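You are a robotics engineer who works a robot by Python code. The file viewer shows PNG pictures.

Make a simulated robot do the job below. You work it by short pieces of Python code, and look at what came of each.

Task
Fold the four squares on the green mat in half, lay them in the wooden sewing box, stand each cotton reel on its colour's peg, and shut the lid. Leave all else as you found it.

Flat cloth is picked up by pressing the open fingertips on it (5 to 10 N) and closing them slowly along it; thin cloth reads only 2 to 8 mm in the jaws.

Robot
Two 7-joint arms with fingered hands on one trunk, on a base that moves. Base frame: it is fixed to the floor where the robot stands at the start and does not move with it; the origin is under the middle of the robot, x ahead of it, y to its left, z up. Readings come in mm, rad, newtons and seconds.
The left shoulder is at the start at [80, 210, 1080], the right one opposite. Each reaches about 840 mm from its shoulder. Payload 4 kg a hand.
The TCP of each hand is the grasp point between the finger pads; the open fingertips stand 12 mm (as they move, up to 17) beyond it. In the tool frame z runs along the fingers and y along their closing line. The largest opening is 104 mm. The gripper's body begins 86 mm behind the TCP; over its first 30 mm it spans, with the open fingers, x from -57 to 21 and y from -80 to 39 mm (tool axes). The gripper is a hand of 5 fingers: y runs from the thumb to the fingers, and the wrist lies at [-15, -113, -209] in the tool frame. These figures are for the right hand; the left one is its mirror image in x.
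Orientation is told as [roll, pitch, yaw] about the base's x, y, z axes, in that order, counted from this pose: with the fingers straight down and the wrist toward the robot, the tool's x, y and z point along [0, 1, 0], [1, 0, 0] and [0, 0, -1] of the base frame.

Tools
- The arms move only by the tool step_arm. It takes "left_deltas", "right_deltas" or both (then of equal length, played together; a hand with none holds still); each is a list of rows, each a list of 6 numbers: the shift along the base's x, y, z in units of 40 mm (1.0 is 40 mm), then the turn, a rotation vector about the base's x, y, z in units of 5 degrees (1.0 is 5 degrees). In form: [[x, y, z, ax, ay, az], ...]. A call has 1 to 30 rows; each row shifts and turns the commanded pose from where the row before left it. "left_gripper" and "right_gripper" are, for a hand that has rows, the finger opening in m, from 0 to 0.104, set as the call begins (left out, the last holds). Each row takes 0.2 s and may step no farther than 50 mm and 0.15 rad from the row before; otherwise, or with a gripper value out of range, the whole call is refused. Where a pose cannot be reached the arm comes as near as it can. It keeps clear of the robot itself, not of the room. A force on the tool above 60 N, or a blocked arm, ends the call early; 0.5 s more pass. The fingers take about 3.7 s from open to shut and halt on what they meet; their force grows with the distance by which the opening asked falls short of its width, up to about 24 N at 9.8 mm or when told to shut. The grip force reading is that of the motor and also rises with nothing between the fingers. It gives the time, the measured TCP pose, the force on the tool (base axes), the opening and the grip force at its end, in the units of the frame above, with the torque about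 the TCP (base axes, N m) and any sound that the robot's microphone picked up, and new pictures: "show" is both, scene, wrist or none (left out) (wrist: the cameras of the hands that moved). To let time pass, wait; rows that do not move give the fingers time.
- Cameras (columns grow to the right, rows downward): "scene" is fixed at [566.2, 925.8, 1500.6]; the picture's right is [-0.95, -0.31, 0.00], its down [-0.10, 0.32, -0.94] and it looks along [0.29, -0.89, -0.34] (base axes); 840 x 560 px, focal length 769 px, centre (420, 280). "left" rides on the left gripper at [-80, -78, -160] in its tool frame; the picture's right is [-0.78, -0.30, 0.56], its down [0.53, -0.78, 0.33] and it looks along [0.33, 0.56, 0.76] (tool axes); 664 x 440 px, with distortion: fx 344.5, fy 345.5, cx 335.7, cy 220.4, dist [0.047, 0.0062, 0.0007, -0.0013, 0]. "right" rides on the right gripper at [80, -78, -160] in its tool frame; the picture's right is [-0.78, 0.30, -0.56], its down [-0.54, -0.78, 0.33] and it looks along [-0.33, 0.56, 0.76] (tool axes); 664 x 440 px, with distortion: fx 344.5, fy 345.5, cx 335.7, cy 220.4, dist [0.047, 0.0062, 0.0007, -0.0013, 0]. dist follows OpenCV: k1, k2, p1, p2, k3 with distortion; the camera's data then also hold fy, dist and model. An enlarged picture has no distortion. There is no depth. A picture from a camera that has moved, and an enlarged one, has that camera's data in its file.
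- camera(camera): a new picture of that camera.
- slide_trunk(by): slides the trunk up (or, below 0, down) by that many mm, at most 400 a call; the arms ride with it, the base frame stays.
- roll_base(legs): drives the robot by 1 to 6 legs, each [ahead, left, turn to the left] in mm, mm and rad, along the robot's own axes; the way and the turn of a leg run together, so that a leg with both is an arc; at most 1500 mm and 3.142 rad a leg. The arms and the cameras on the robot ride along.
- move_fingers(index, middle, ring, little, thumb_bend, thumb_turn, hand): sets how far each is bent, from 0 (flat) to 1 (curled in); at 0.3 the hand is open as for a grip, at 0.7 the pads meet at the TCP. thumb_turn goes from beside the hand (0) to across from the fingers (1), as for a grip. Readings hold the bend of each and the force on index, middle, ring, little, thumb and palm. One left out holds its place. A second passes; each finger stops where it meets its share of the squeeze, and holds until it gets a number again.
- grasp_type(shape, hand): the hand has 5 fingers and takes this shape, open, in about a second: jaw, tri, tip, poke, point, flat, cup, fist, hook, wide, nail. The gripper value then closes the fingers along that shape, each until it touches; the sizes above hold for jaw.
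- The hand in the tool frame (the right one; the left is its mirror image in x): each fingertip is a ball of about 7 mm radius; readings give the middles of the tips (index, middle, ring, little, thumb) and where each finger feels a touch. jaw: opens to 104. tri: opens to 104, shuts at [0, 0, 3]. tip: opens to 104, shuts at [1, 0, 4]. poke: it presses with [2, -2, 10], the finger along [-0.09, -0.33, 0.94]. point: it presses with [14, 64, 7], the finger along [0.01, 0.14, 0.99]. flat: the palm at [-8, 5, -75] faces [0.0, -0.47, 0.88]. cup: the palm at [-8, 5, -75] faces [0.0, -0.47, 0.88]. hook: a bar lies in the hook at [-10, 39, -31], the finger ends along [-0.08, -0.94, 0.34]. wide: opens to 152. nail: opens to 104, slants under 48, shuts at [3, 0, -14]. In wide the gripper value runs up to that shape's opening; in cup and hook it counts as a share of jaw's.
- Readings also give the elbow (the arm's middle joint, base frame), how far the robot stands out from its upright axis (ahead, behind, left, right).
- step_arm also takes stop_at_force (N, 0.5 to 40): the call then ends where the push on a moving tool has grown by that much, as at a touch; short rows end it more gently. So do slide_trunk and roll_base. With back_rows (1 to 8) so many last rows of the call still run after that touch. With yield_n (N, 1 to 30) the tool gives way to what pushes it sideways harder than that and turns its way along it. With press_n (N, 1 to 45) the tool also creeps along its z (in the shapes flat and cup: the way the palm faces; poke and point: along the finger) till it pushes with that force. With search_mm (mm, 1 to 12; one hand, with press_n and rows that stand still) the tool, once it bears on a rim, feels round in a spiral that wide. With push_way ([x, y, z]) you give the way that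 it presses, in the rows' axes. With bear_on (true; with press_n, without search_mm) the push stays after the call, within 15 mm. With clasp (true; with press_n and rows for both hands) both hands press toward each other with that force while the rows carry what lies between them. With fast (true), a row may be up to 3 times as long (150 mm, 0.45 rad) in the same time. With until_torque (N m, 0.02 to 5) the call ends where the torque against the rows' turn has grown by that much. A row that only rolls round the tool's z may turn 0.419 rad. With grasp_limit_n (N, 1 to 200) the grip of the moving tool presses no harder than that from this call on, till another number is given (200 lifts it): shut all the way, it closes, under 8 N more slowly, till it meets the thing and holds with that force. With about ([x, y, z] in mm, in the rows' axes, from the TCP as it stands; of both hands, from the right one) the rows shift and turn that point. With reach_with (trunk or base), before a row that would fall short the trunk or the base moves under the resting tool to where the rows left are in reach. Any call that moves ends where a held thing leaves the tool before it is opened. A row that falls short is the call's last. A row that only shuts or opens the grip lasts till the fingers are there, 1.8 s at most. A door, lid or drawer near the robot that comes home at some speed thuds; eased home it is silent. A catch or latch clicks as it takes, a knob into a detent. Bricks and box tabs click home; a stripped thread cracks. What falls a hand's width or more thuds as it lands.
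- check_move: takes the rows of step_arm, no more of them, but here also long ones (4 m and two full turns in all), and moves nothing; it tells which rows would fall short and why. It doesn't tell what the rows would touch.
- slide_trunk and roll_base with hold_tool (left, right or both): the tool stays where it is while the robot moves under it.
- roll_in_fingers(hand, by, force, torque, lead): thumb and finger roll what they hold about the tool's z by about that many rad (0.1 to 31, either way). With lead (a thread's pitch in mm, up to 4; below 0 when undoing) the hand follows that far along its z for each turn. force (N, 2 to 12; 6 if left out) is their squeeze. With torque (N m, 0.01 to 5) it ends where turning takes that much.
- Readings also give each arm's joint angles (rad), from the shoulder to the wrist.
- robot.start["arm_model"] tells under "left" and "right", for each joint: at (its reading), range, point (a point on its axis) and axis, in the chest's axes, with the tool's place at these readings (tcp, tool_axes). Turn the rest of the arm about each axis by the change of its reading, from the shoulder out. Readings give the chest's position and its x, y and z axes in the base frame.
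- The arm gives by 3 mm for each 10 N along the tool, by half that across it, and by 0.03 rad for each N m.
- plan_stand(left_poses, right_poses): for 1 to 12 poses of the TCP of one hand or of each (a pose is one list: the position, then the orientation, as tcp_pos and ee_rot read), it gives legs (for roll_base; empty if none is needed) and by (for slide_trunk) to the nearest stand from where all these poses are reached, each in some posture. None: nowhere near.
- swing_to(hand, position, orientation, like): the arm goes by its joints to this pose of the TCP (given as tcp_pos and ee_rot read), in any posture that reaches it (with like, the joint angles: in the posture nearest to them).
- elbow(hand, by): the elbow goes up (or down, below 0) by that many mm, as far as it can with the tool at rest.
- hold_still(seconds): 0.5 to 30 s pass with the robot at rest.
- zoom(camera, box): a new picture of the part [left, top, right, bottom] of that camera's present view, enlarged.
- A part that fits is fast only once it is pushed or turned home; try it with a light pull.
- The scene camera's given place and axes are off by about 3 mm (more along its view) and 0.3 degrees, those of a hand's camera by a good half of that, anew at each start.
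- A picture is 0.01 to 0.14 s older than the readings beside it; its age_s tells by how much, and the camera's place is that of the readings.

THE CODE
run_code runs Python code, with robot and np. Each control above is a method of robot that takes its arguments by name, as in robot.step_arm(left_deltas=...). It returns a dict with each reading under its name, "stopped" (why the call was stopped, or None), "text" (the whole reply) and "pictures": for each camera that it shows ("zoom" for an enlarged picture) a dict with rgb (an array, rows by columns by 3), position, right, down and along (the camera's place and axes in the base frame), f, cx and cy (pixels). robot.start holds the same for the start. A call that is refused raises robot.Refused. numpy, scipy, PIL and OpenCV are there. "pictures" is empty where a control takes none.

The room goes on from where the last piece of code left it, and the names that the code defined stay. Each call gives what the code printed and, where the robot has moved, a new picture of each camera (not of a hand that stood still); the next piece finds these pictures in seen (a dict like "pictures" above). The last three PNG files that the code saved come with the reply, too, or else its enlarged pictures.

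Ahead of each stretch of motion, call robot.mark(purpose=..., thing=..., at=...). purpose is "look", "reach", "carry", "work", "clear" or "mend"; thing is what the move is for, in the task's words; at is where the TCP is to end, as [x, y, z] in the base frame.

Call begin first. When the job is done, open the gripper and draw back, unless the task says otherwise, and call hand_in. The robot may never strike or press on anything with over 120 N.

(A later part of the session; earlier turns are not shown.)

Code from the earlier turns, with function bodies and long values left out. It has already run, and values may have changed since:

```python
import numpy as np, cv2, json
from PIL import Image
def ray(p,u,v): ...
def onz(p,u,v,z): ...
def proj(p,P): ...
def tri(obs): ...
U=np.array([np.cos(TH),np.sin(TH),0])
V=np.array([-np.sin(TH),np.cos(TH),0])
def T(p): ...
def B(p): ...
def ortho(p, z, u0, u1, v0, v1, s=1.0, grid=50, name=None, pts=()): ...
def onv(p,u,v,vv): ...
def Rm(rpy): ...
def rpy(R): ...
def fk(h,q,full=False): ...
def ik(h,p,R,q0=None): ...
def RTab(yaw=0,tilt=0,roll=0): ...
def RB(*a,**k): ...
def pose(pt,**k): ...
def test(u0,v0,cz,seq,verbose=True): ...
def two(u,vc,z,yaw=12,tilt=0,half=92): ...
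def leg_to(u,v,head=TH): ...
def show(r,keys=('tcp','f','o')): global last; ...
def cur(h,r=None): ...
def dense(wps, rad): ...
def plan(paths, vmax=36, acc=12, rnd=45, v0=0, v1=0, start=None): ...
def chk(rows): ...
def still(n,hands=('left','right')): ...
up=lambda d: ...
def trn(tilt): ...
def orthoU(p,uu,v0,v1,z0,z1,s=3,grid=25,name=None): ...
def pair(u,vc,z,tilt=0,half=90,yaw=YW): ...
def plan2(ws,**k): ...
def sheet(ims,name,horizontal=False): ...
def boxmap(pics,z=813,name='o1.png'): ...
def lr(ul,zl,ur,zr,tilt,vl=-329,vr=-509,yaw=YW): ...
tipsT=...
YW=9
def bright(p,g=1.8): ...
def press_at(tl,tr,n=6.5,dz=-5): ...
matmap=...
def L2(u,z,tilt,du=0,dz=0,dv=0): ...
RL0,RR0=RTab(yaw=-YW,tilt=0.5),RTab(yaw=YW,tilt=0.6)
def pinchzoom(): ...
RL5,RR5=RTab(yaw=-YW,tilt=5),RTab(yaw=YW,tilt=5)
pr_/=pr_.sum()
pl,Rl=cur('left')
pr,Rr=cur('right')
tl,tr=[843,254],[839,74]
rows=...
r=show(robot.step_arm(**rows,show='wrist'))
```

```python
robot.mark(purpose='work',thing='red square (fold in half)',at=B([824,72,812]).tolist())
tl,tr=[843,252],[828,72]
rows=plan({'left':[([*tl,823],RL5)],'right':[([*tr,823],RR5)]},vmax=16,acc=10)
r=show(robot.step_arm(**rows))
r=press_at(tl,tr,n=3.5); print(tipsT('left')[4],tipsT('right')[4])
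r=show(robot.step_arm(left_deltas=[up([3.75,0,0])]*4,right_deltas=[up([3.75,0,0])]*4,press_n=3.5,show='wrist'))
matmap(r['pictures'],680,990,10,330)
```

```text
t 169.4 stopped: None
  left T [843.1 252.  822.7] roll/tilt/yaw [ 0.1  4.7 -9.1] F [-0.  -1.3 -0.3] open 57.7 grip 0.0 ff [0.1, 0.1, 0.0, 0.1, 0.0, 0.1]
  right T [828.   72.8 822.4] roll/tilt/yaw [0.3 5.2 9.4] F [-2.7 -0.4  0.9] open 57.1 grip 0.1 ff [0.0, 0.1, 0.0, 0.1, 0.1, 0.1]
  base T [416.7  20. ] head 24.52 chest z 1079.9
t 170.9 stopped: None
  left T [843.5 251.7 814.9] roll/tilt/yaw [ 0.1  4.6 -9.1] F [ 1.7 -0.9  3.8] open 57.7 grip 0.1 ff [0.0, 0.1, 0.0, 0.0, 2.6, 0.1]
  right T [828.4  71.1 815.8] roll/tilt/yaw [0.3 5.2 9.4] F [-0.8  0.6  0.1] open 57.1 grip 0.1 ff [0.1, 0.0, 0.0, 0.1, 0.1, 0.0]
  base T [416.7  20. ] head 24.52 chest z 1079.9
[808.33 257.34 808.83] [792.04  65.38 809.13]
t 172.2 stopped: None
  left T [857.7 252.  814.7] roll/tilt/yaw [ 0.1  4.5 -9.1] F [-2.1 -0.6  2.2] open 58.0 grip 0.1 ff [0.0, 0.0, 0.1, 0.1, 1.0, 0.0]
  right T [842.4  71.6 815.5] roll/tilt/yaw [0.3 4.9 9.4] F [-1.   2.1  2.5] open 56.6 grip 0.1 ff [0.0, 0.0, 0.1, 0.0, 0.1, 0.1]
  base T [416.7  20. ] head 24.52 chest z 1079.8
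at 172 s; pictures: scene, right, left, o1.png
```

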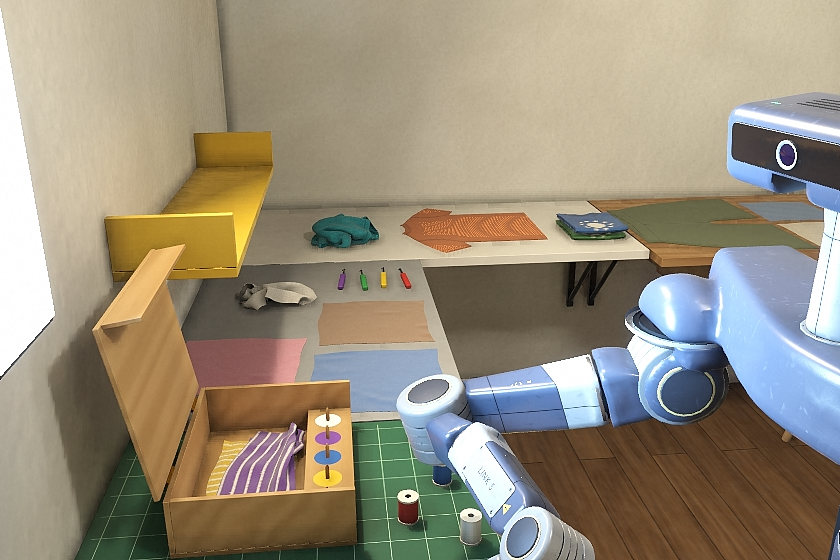

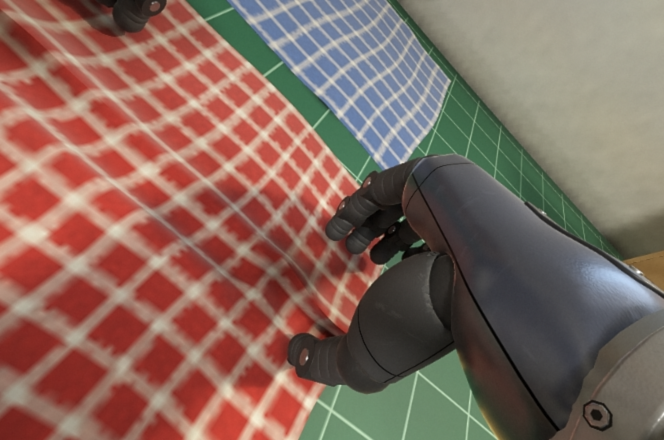

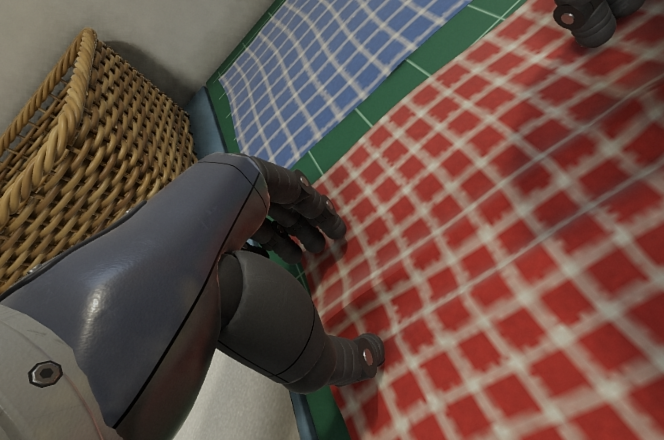

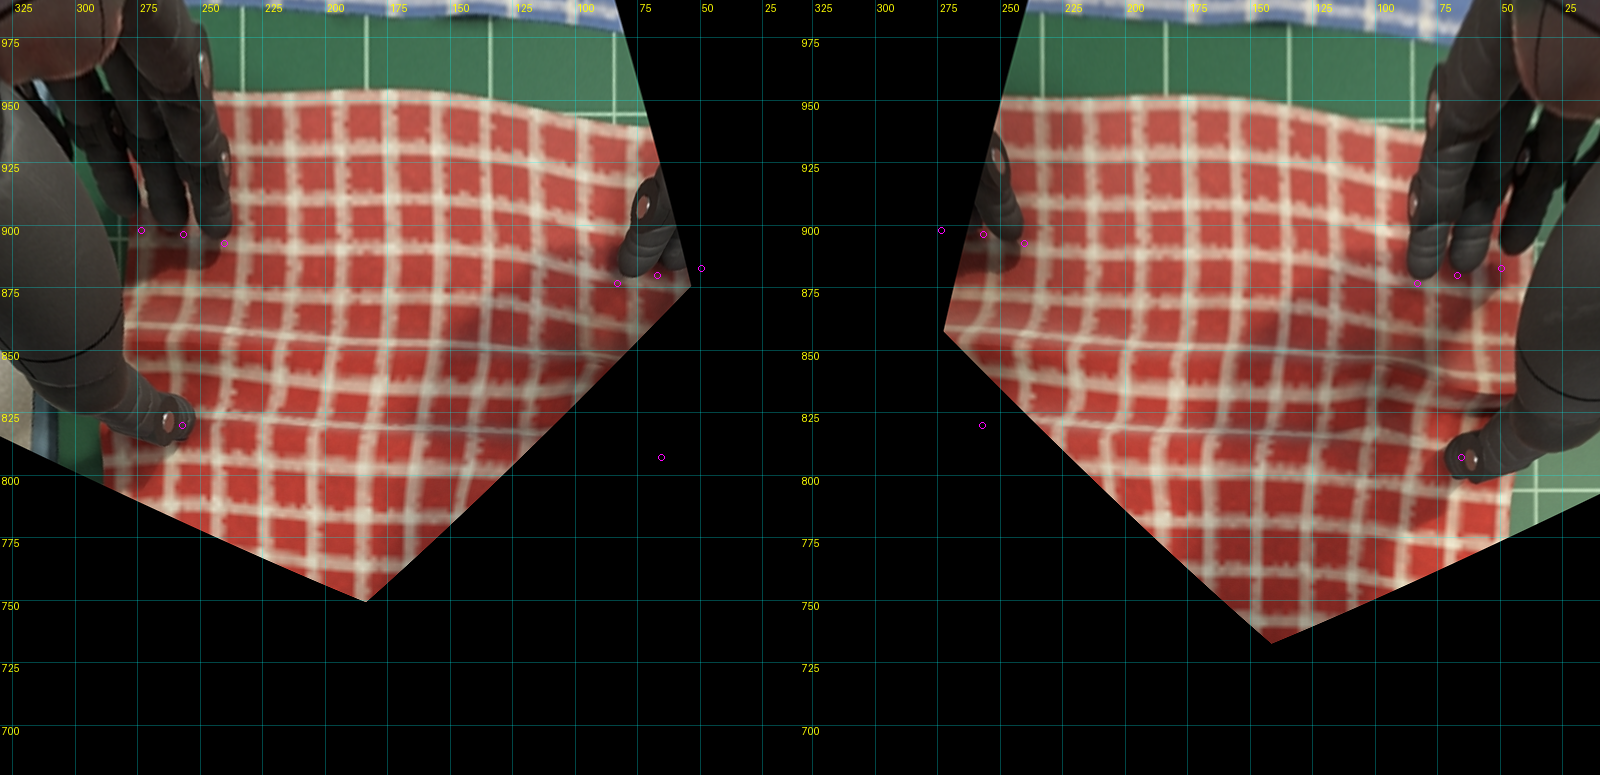

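```python
r=show(robot.step_arm(left_deltas=[up([3.75,0,0])]*4,right_deltas=[up([3.5,0,0])]*4,press_n=3.5,show='wrist'))
matmap(r['pictures'],680,990,10,330)
a=robot.zoom(camera='left',box=[270,190,490,400])['pictures']['zoom'];b=robot.zoom(camera='right',box=[180,190,400,400])['pictures']['zoom']
sheet([Image.fromarray(bright(a,1.3)['rgb']),Image.fromarray(bright(b,1.3)['rgb'])],'z.png',True)
```

```text
t 173.6 stopped: None
  left T [873.  251.7 814.7] roll/tilt/yaw [ 0.1  4.4 -9. ] F [-1.3 -0.5  1.6] open 57.4 grip 0.1 ff [0.0, 0.0, 0.0, 0.0, 1.3, 0.1]
  right T [857.5  70.9 815.1] roll/tilt/yaw [0.2 5.1 9.3] F [ 1.5 -0.5 -1. ] open 54.6 grip 0.0 ff [0.1, 0.0, 0.0, 0.0, 0.0, 0.1]
  base T [416.7  20. ] head 24.52 chest z 1079.8
at 174 s; pictures: scene, right, left, o1.png, z.png
```

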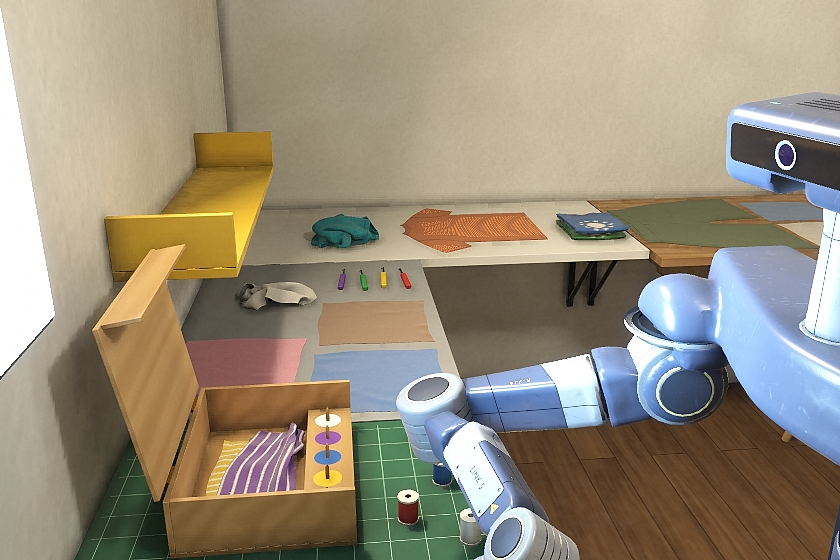

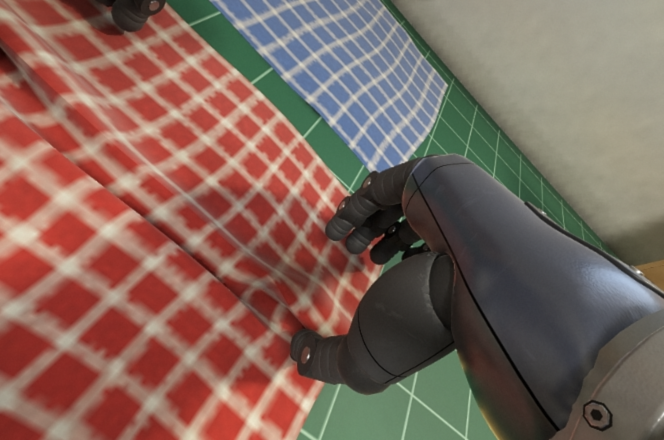

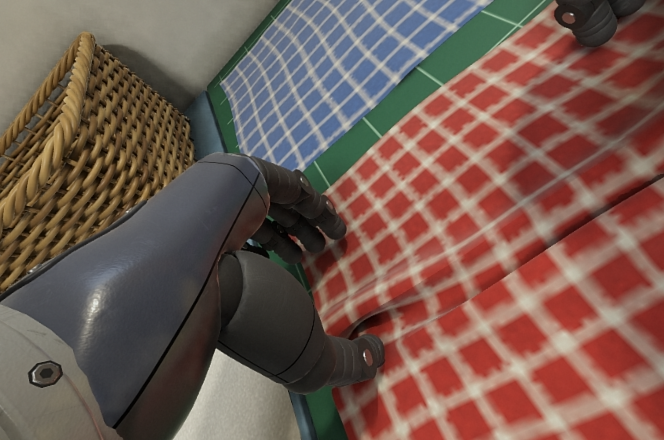

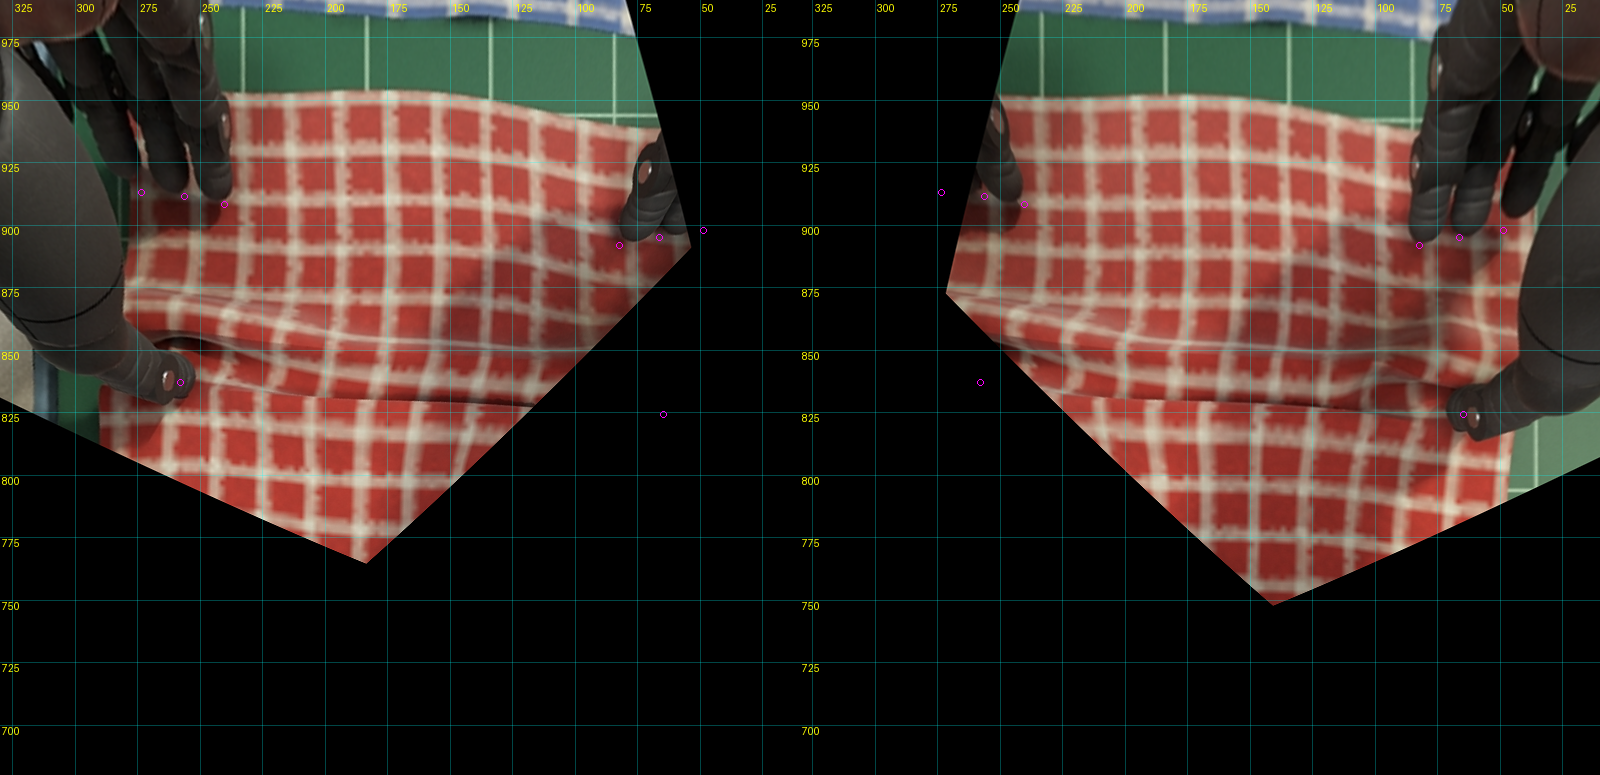

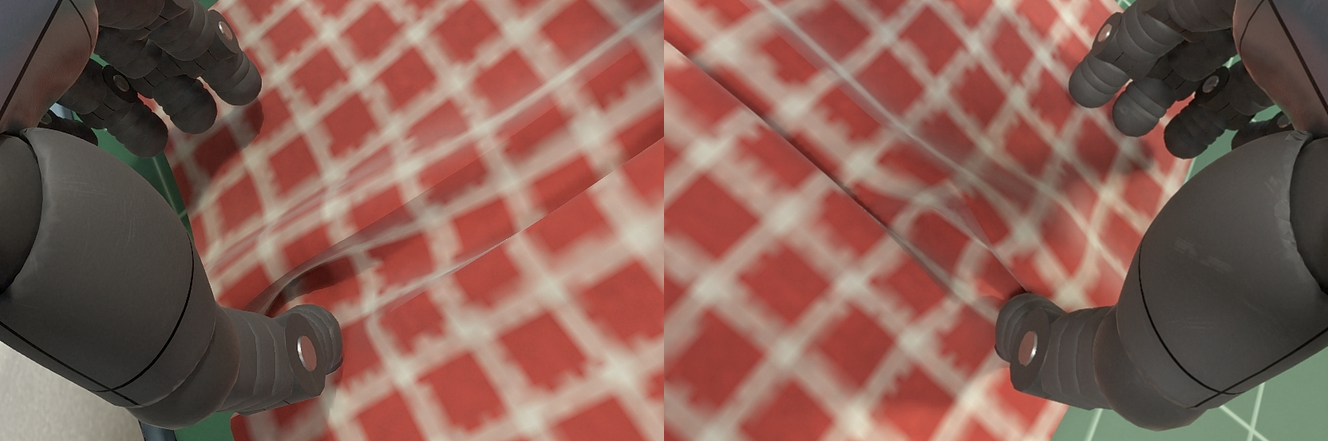

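```python
r=show(robot.step_arm(left_deltas=[up([-2,0,10]),up([-3,0,14])],right_deltas=[up([-2,0,10]),up([-3,0,14])]))
tl,tr=[854.5,252],[839,72]
rows=plan({'left':[([tl[0]+1,tl[1],838],RL0),([*tl,821],RL0)],'right':[([tr[0]+1,tr[1],838],RR0),([*tr,821],RR0)]},vmax=12,acc=8,rnd=4)
r=show(robot.step_arm(**rows,left_gripper=0.046,right_gripper=0.046))
r=press_at(tl,tr,n=5); print(tipsT('left')[[0,1,4]],tipsT('right')[[0,1,4]])
matmap(r['pictures'],680,990,10,330)
```

```text
t 174.5 stopped: None
  left T [868.1 252.3 837.3] roll/tilt/yaw [ 0.1  4.7 -9.1] F [-0.9  0.3 -0.8] open 57.7 grip 0.0 ff [0.1, 0.1, 0.1, 0.0, 0.0, 0.0]
  right T [852.4  71.9 839.1] roll/tilt/yaw [0.3 5.2 9.4] F [0.  2.7 0.1] open 59.1 grip 0.0 ff [0.0, 0.0, 0.0, 0.1, 0.0, 0.1]
  base T [416.7  20. ] head 24.52 chest z 1079.8
t 176.1 stopped: None
  left T [854.8 251.7 821.2] roll/tilt/yaw [-0.3  0.8 -8.6] F [ 0.6 -0.5  0. ] open 45.9 grip 0.1 ff [0.1, 0.0, 0.0, 0.1, 0.0, 0.0]
  right T [838.9  71.3 820.7] roll/tilt/yaw [0.  0.6 8.9] F [-0.7  0.7  0.2] open 46.2 grip 0.0 ff [0.0, 0.1, 0.1, 0.1, 0.0, 0.1]
  base T [416.7  20. ] head 24.52 chest z 1080.4
t 177.6 stopped: None
  left T [854.6 251.2 812.4] roll/tilt/yaw [-0.2  0.7 -8.6] F [1.4 1.2 7.3] open 45.9 grip 0.0 ff [0.0, 0.1, 0.0, 0.0, 3.6, 0.0]
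  right T [838.8  72.6 812.4] roll/tilt/yaw [0.1 0.5 8.9] F [-0.7  0.2  5.6] open 46.5 grip 0.2 ff [0.0, 0.0, 0.0, 0.1, 0.0, 0.0]
  base T [416.7  20. ] head 24.52 chest z 1080.5
[[883.15 239.87 808.98]
 [885.44 256.31 808.83]
 [823.46 257.2  809.32]] [[867.12  83.07 808.78]
 [870.27  66.86 808.05]
 [807.88  67.75 808.52]]
at 178 s; pictures: scene, right, left, o1.png
```

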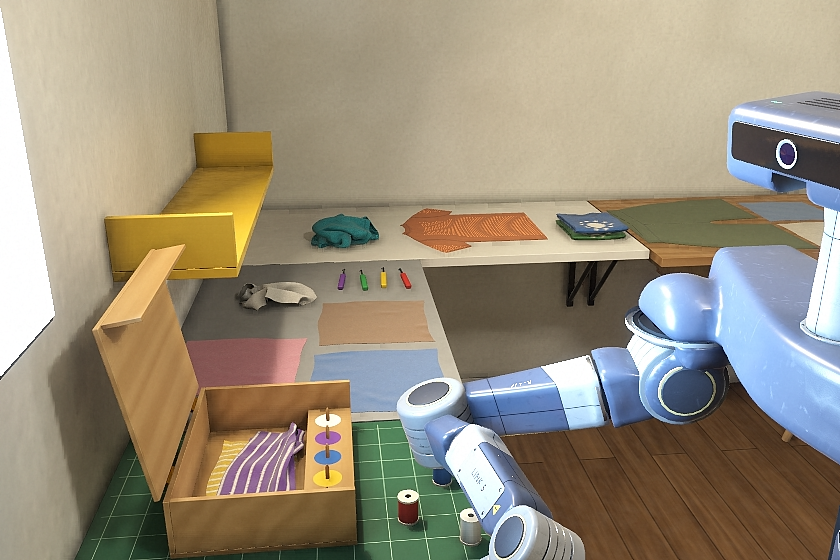

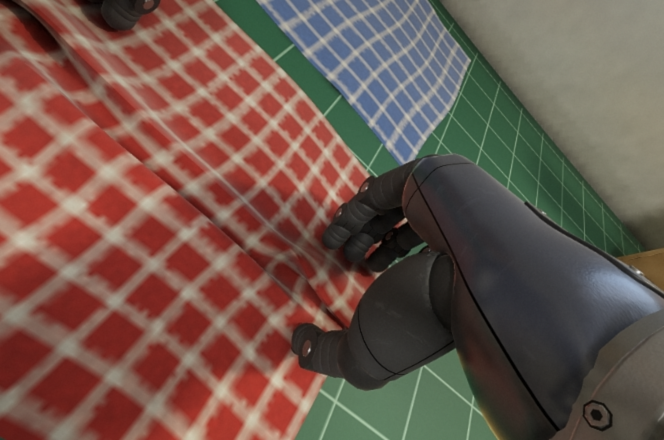

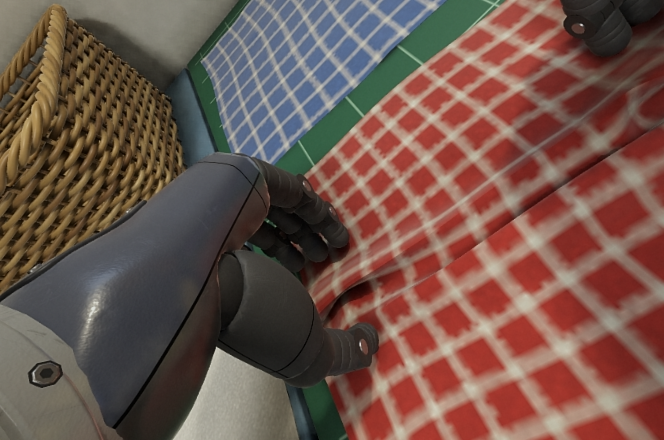

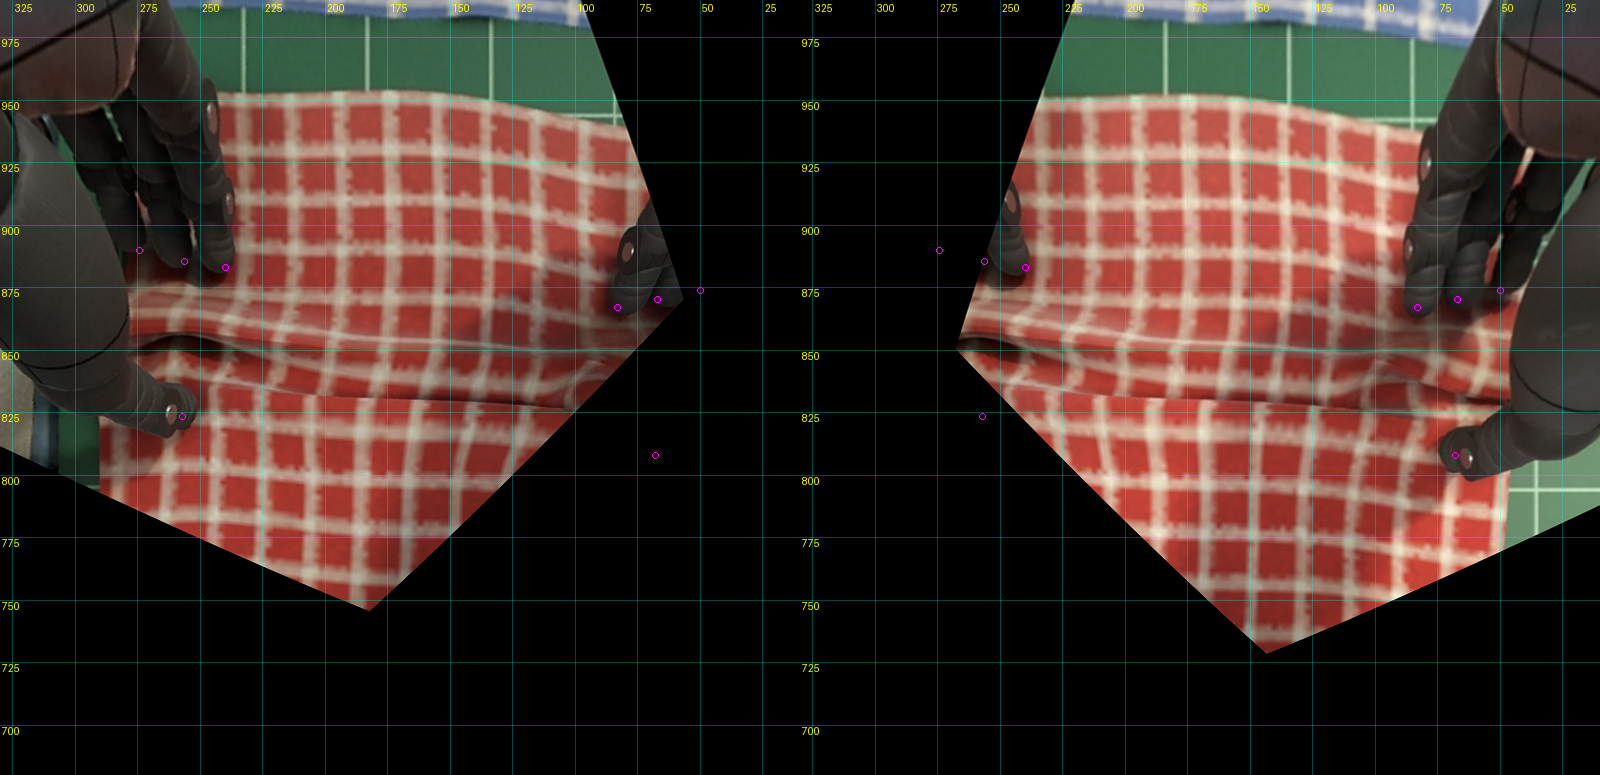

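```python
print(cur('left')[0], cur('right')[0])
print(tipsT('left')); print(tipsT('right'))
pinchzoom()
```

```text
[854.58 251.18 812.4 ] [838.77  72.56 812.4 ]
[[883.15 239.87 808.98]
 [885.44 256.31 808.83]
 [889.61 274.1  811.69]
 [893.14 288.58 826.06]
 [823.46 257.2  809.32]]
[[867.12  83.07 808.78]
 [870.27  66.86 808.05]
 [873.62  49.66 812.62]
 [878.7   35.25 824.82]
 [807.88  67.75 808.52]]
at 178 s; pictures: z.png
```

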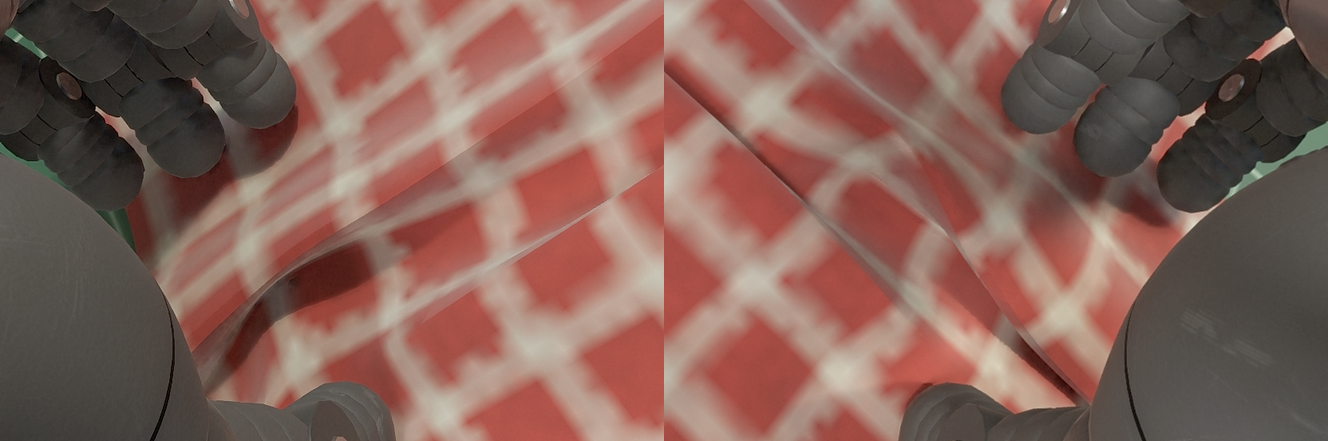

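```python
robot.mark(purpose='reach',thing='red square',at=B(cur('left')[0]).tolist())
r=show(robot.step_arm(**still(10),press_n=4.5,left_gripper=0,right_gripper=0,grasp_limit_n=18,show='wrist'))
for h in ('left','right'):
    t=tipsT(h); print(h, np.round(t,1), np.linalg.norm(t[0]-t[4]), np.linalg.norm(t[1]-t[4]))
pinchzoom()
```

```text
t 182.3 stopped: None
  left T [854.1 251.1 812.3] roll/tilt/yaw [-0.3  0.9 -8.7] F [-0.6 -0.8  4.8] open 0.0 grip 18.4 ff [0.0, 0.1, 0.0, 0.0, 3.1, 0.0]
  right T [838.2  72.3 811.3] roll/tilt/yaw [0.1 0.6 8.9] F [-2.2  0.   3.5] open 0.0 grip 18.1 ff [0.0, 0.1, 0.0, 0.0, 0.0, 0.0]
  base T [416.7  20. ] head 24.52 chest z 1080.5
left [[858.3 248.2 808.5]
 [855.2 262.  808.7]
 [858.6 277.8 811. ]
 [862.8 292.1 823.7]
 [845.5 253.9 808.8]] 14.010710188994748 12.682665335015356
right [[834.7  77.2 808.5]
 [835.5  60.6 808.7]
 [843.2  45.  810.4]
 [846.8  30.1 823.2]
 [830.7  70.7 809.9]] 7.803204469959807 11.23254200971449
at 182 s; pictures: scene, right, left, z.png
```

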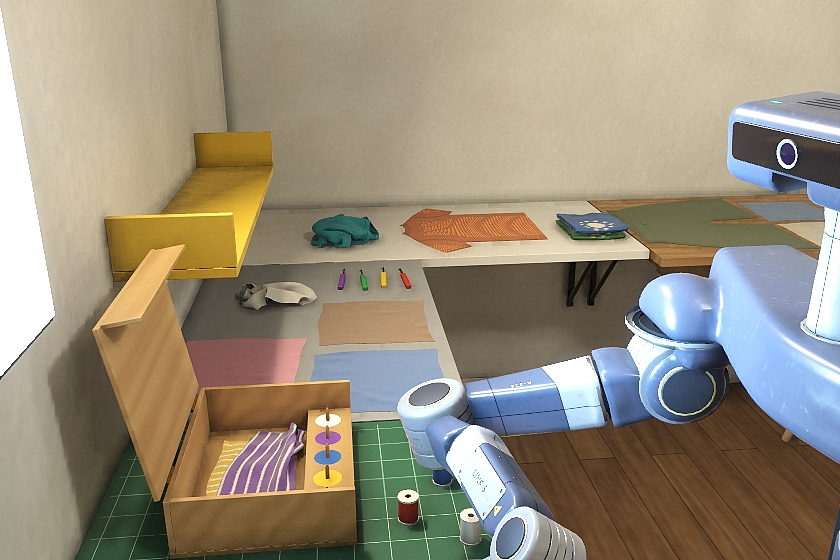

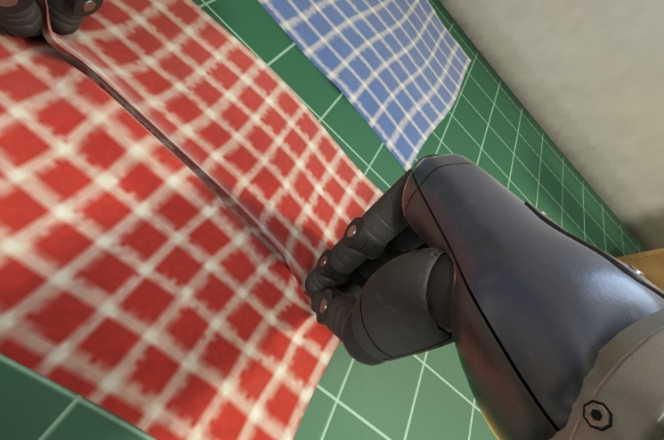

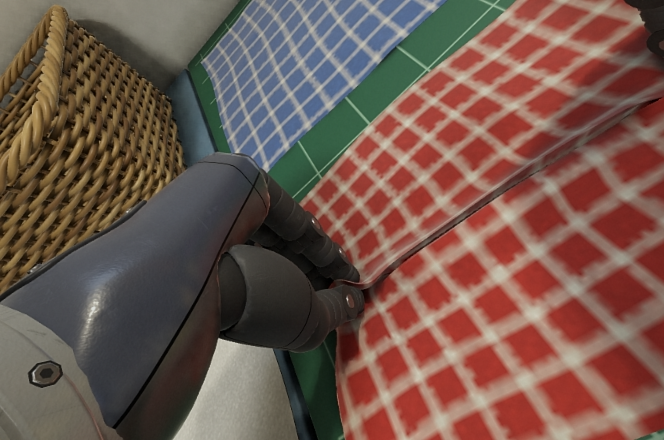

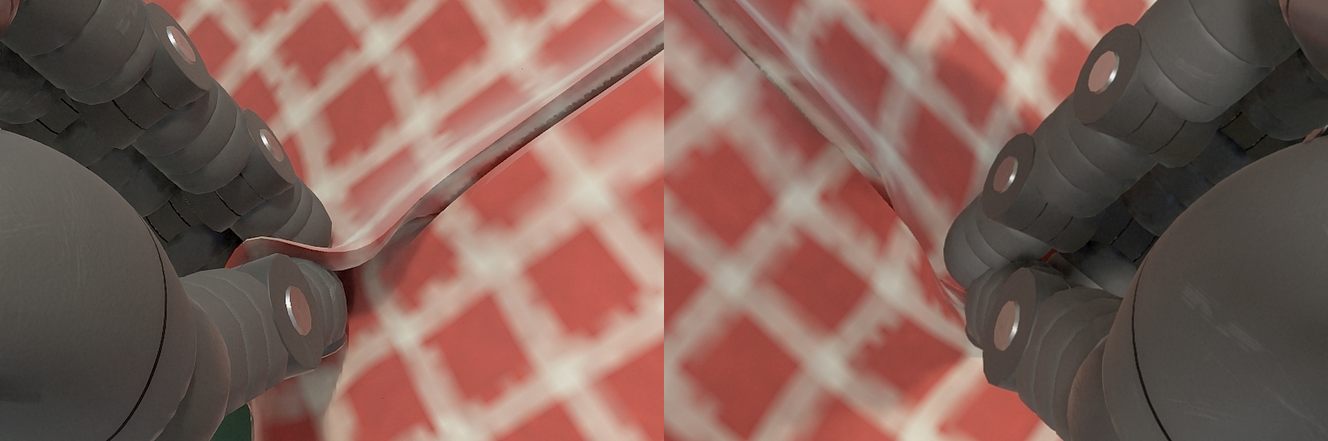

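```python
S={h:robot.camera(camera=h)['pictures'][h] for h in ('left','right')}
matmap(S,720,980,10,310)
a=robot.zoom(camera='right',box=[260,230,370,340])['pictures']['zoom']
Image.fromarray(bright(a,1.6)['rgb']).save('z.png')
```

```text
at 182 s; pictures: o1.png, z.png
```

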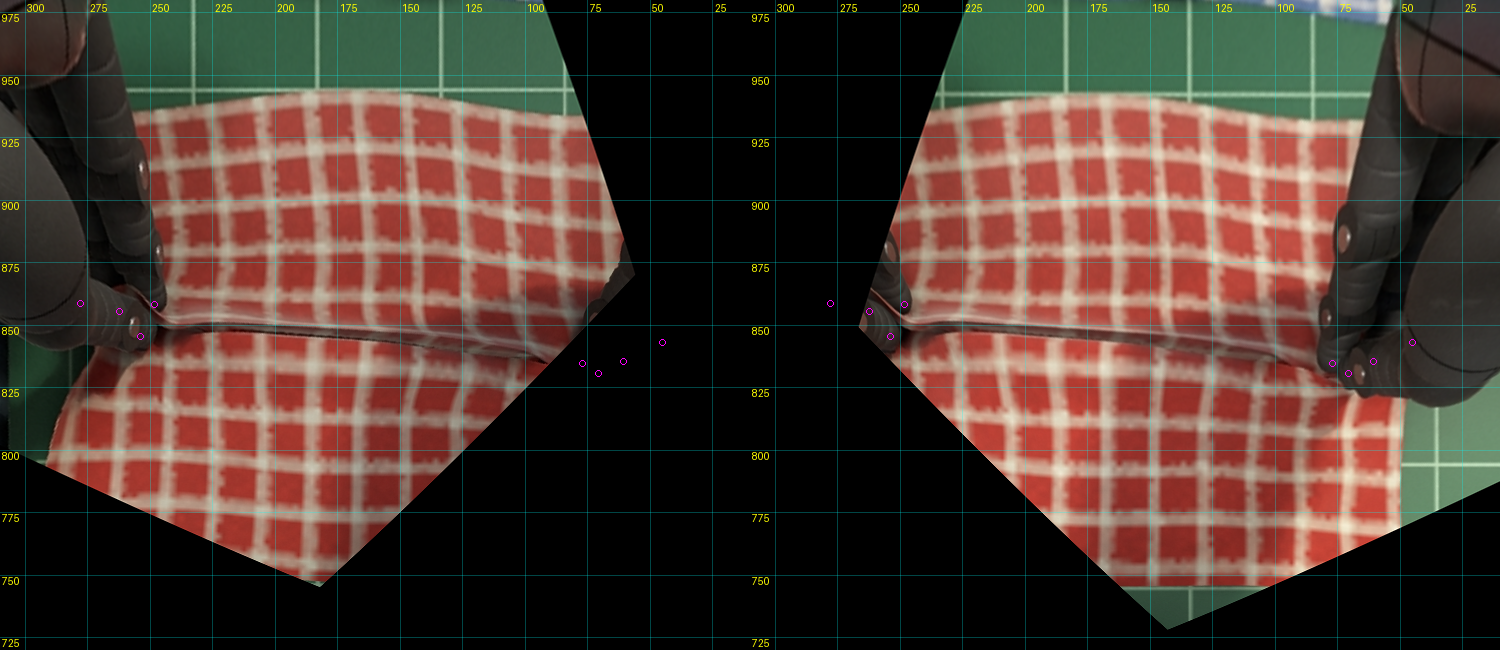

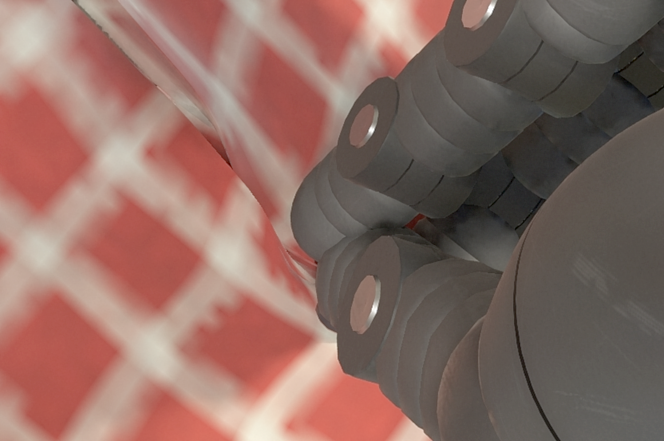

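```python
robot.mark(purpose='work',thing='red square',at=B(cur('left')[0]+[0,0,27]).tolist())
rows={'left_deltas':[up([0,0,7]),up([0,0,10]),up([0,0,10])],'right_deltas':[up([0,0,7]),up([0,0,10]),up([0,0,10])]}
r=show(robot.step_arm(**rows))
for h in ('left','right'):
    t=tipsT(h); print(h, np.round(t,1), np.linalg.norm(t[0]-t[4]), np.linalg.norm(t[1]-t[4]))
pinchzoom()
```

```text
t 183.2 stopped: stopped in row 3 (right hand): the held thing left the tool; the commanded pose is now the measured one
  left T [854.1 251.7 836.5] roll/tilt/yaw [-0.3  0.8 -8.6] F [ 0.2 -0.1 -1.4] open 0.0 grip 17.6 ff [0.0, 0.1, 0.0, 0.0, 0.0, 0.0]
  right T [838.7  72.6 836. ] roll/tilt/yaw [0.  0.7 8.9] F [-0.   0.1 -1.4] open 0.0 grip 18.1 ff [0.1, 0.1, 0.0, 0.1, 0.1, 0.0]
  base T [416.7  20. ] head 24.52 chest z 1080.4
left [[858.2 248.9 832.7]
 [855.2 262.7 832.9]
 [858.5 278.5 835.2]
 [862.7 292.8 847.9]
 [845.4 254.5 833.1]] 14.010710188994652 12.682665335015296
right [[836.4  77.  833.4]
 [837.1  61.2 834.7]
 [843.7  45.3 835.1]
 [847.2  30.4 848. ]
 [832.   70.7 835.6]] 7.976841480184945 10.862780491200214
at 184 s; pictures: scene, right, left, z.png
```

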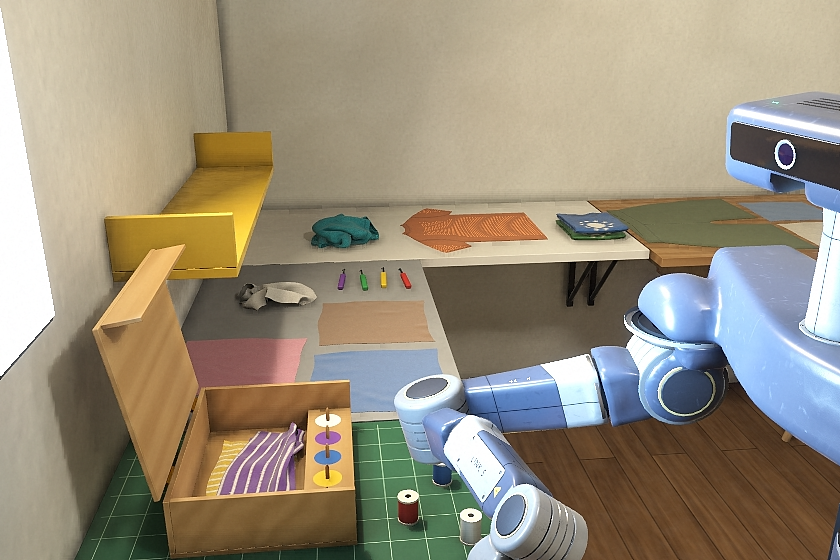

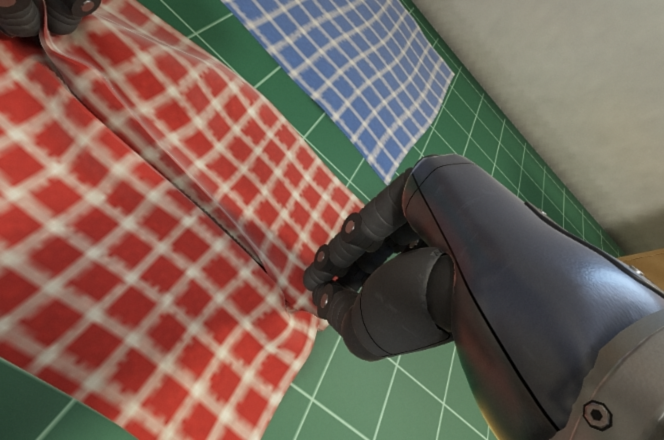

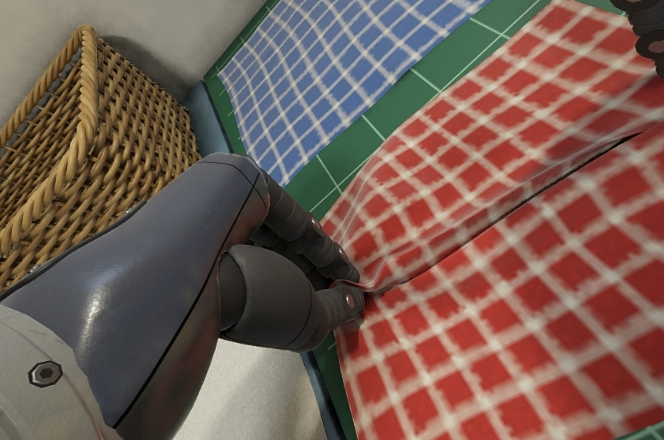

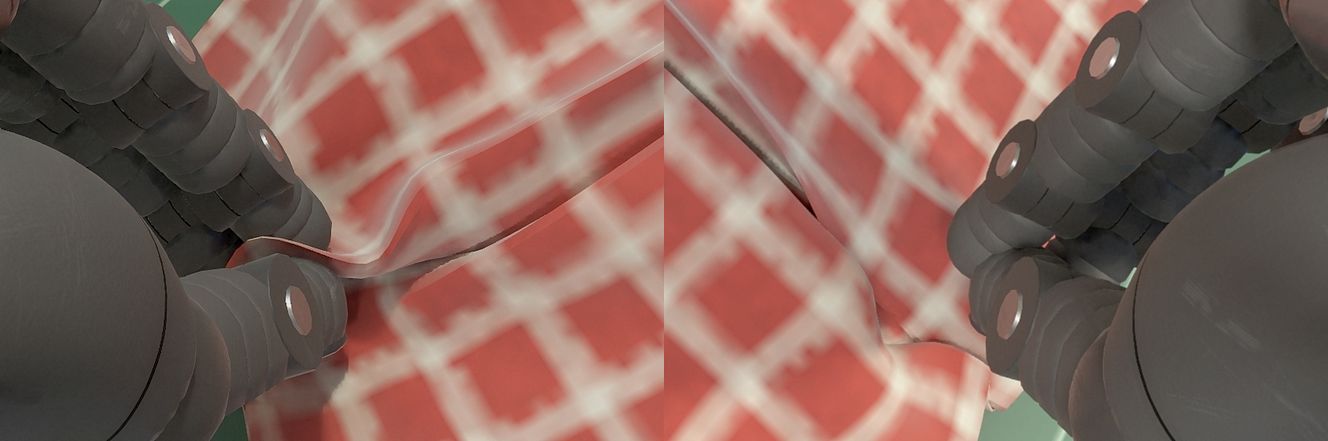

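```python
S={h:robot.camera(camera=h)['pictures'][h] for h in ('left','right')}
matmap(S,720,980,10,310)
a=robot.zoom(camera='right',box=[140,130,400,400])['pictures']['zoom']
b=robot.zoom(camera='left',box=[464,20,664,220])['pictures']['zoom']
sheet([Image.fromarray(bright(b,1.4)['rgb']),Image.fromarray(bright(a,1.4)['rgb'])],'z.png',True)
ZA,ZB=a,b
print(a['rgb'].shape,b['rgb'].shape)
```

```text
(441, 664, 3) (441, 664, 3)
at 184 s; pictures: o1.png, z.png
```

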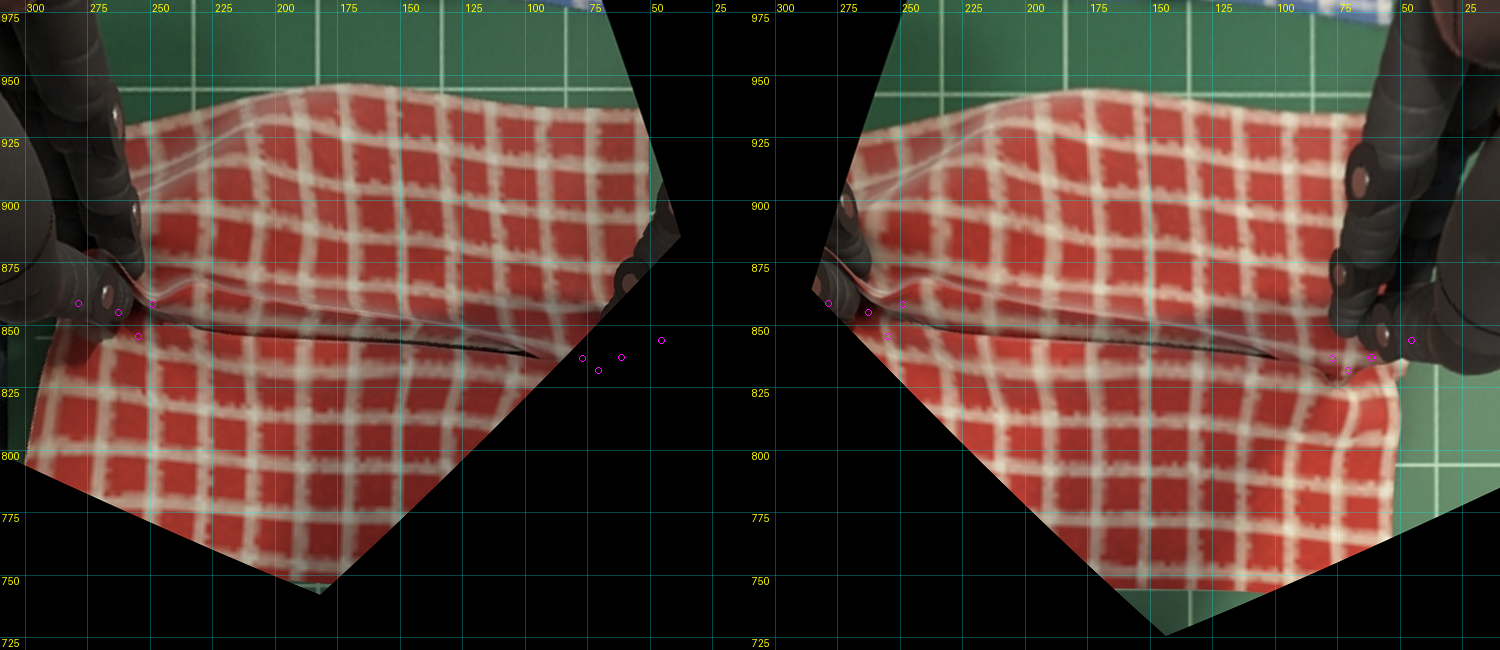

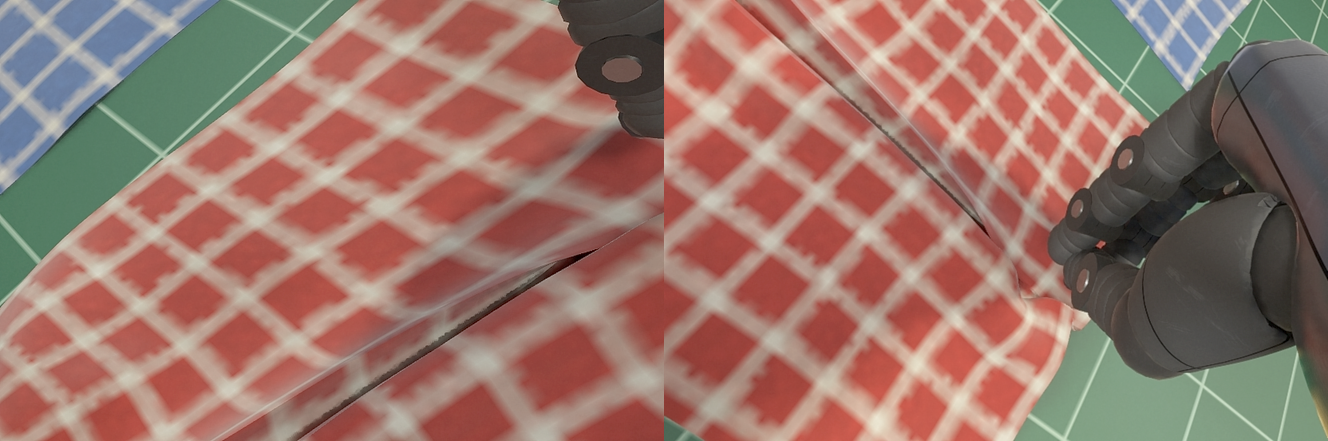

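```python
import cv2
from scipy import ndimage as ndi
def warp(pic,z,us,vs):
    UU,VV=np.meshgrid(us,vs,indexing='ij')
    P=np.stack([UU,VV,np.full_like(UU,z)],-1).reshape(-1,3)
    Pb=np.outer(P[:,0],U)+np.outer(P[:,1],V)+np.outer(P[:,2],[0,0,1])
    q=proj(pic,Pb).reshape(len(us),len(vs),2).astype(np.float32)
    im=cv2.remap(np.asarray(pic['rgb']).astype(np.float32),q[...,0],q[...,1],cv2.INTER_LINEAR,borderValue=0)
    ok=(q[...,0]>0)&(q[...,0]<pic['rgb'].shape[1]-1)&(q[...,1]>0)&(q[...,1]<pic['rgb'].shape[0]-1)
    return im,ok
def hmap(pa,pb,u0,u1,v0,v1,zs,st=0.5,su=1.5,sv=9,du=0):
    us=np.arange(u1,u0,-st); vs=np.arange(v1,v0,-st); C=[]
    for z in zs:
        a,oa=warp(pa,z,us+du,vs); b,ob=warp(pb,z,us,vs)
        a=a[...,1]; b=b[...,1]
        g=lambda x:ndi.gaussian_filter(x,(su/st,sv/st))
        ma,mb=g(a),g(b)
        c=(g(a*b)-ma*mb)/np.sqrt(np.maximum((g(a*a)-ma*ma)*(g(b*b)-mb*mb),1e-3))
        c[~(oa&ob)]=-1; C.append(c)
    C=np.array(C); return us,vs,np.array(zs)[C.argmax(0)],C.max(0)
print(T(np.array(S['left']['position'])),T(np.array(S['right']['position'])))
us,vs,H,Cc=hmap(S['left'],S['right'],770,930,70,260,np.arange(780,860,1.0),du=1.5)
for v in (230,200,170,145,125,110,100):
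    j=np.argmin(abs(vs-v)); print(v,' '.join('%3d'%(H[np.argmin(abs(us-u)),j]-800) if Cc[np.argmin(abs(us-u)),j]>.6 else '  .' for u in range(790,900,3)))
print('   ',' '.join('%3d'%u for u in range(790,900,3)))
```

```text
[763.44 185.9  996.6 ] [747.41 139.71 995.1 ]
230   .   .   .   .   .   .   4   6   0   .   .  12  17  15  20  25  24  28  34  32  31  28  25  23  20  25  26  30  30  27  28  27  25  24  23  21  19
200   4   2   6   6   6   7   7   7   9  11  14  17  22  24  24  23  22  20  27  25  22  20  17  14  12  12  13  16  20  19  18  19  16  24  22  20  18
170   6   6   7   7   7   7   7   9  10  13  17  19  22  22  21  19  17  18  20  17  15  12  10   9   8   8   8   8   8   8   7   9   8   8   8   8   7
145   3   7   7   7   7   7   8   9  11  14  18  20  21  21  19  16  14  16  16  13  11   9   8   7   8   7   7   7   7   7   5   7   8   8   7   7   6
125   .   .   5   .   .   .  15  11  12  16  18  20  20  19  16  14  14  13  12  10   8   7   7   8   8   8   8   7   7  10   9   8   8   8   8   6   8
110   .   .   .   .   .   .   .   9  14  13  28  22  19  17  15  14  14  12  11   9   8   7   9   8   8   8   8   7   5   8   9   8   8   7   5   8   8
100   .   .   .   .   .   .   .   .   .   .   .   .   .  59  59  16  13  12  11  10   9   7   9   9   8   8   7   6   9   9   9   8   8   7  10   9   9
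    790 793 796 799 802 805 808 811 814 817 820 823 826 829 832 835 838 841 844 847 850 853 856 859 862 865 868 871 874 877 880 883 886 889 892 895 898
at 184 s; pictures: none, as the robot has not moved
```

```python
pl,Rl=cur('left'); pr,Rr=cur('right')
robot.mark(purpose='mend',thing='red square',at=B(pl+[-4,0,62]).tolist())
rows=plan({'left':[(pl+[-4,0,62],Rl)],'right':[(pr+[0,2,6],Rr)]},vmax=14)
print(len(rows['left_deltas']))
r=show(robot.step_arm(**rows,right_gripper=0.05,show='wrist'))
S={h:robot.camera(camera=h)['pictures'][h] for h in ('left','right')}
matmap(S,720,980,10,310)
us,vs,H,Cc=hmap(S['left'],S['right'],770,930,60,260,np.arange(790,900,1.0),du=1.5)
for v in (200,170,145,125,110,100,90,80):
    j=np.argmin(abs(vs-v)); print('%3d'%v,' '.join('%3d'%(H[np.argmin(abs(us-u)),j]-800) if Cc[np.argmin(abs(us-u)),j]>.6 else '  .' for u in range(790,900,3)))
print('   ',' '.join('%3d'%u for u in range(790,900,3)))
```

```text
6
t 185.2 stopped: None
  left T [850.1 251.7 898.9] roll/tilt/yaw [-0.3  0.8 -8.6] F [-0.2 -0.4 -0.7] open 0.0 grip 18.4 ff [0.0, 0.1, 0.0, 0.0, 0.0, 0.1]
  right T [838.6  74.6 842.1] roll/tilt/yaw [0.  0.7 8.9] F [-0.7  1.1 -0.9] open 49.6 grip 0.0 ff [0.1, 0.0, 0.0, 0.0, 0.0, 0.1]
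  base T [416.7  20. ] head 24.52 chest z 1080.7
200   .  14  15  16  18  19  20  22  25  28  31  47  55  57  56  54  55  55  61   .   .   .   .   .   .   .  97   4  -1  -7  25  22  18   .  21  18  16
170   9   9  10  10  11  12  14  15  17  18  24  35  40  46  45  43  41  42  41  41   .   .   .   .   .   .   .   .  23  18  16  13  10   9   7  14  12
145   7   7   7   8   9   9  10  11  12  15  18  24  25  32  31  30  28  32  28  32   .   .   .   .  19  15  12   9   7  16  12   9   6   5   3  14  11
125   8   6   5   5   8   7  10  12  13  15  15  19  22  21  22  20  18  18  20  16  11  27  22  17  13   9   6   6   3  15  10   8   6   5   3  15  12
110   .   .   .   .  15   6  -4   .  25  19  17  15  17  19  18  15  12  16  17  14  10   8   6  18  12   8   6   5   3  17  13  10   7   5   4  18  14
100   .   .   .   .   .   .   .   .   .  22  16  11   8  19  14  12  10  19  16  14  10   8   6  20  15  10   7   6   4  17  13  10   6   4   4   2  15
 90   .   .   .   .   .   .   .   .   .   .  12   .   .   .  12  10   7   8  14  14  11   8  26  20  16  12   8   6   4   1  82  79  75  24  62  60  57
 80   .   .   .   .   .   .   .   .   .   .   .   .   .   .   .  12   8   4   3  10  12   8  25  20  16  13   9   6   3   0  57  -1  -5  23  31  60  58
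    790 793 796 799 802 805 808 811 814 817 820 823 826 829 832 835 838 841 844 847 850 853 856 859 862 865 868 871 874 877 880 883 886 889 892 895 898
at 186 s; pictures: scene, right, left, o1.png
```

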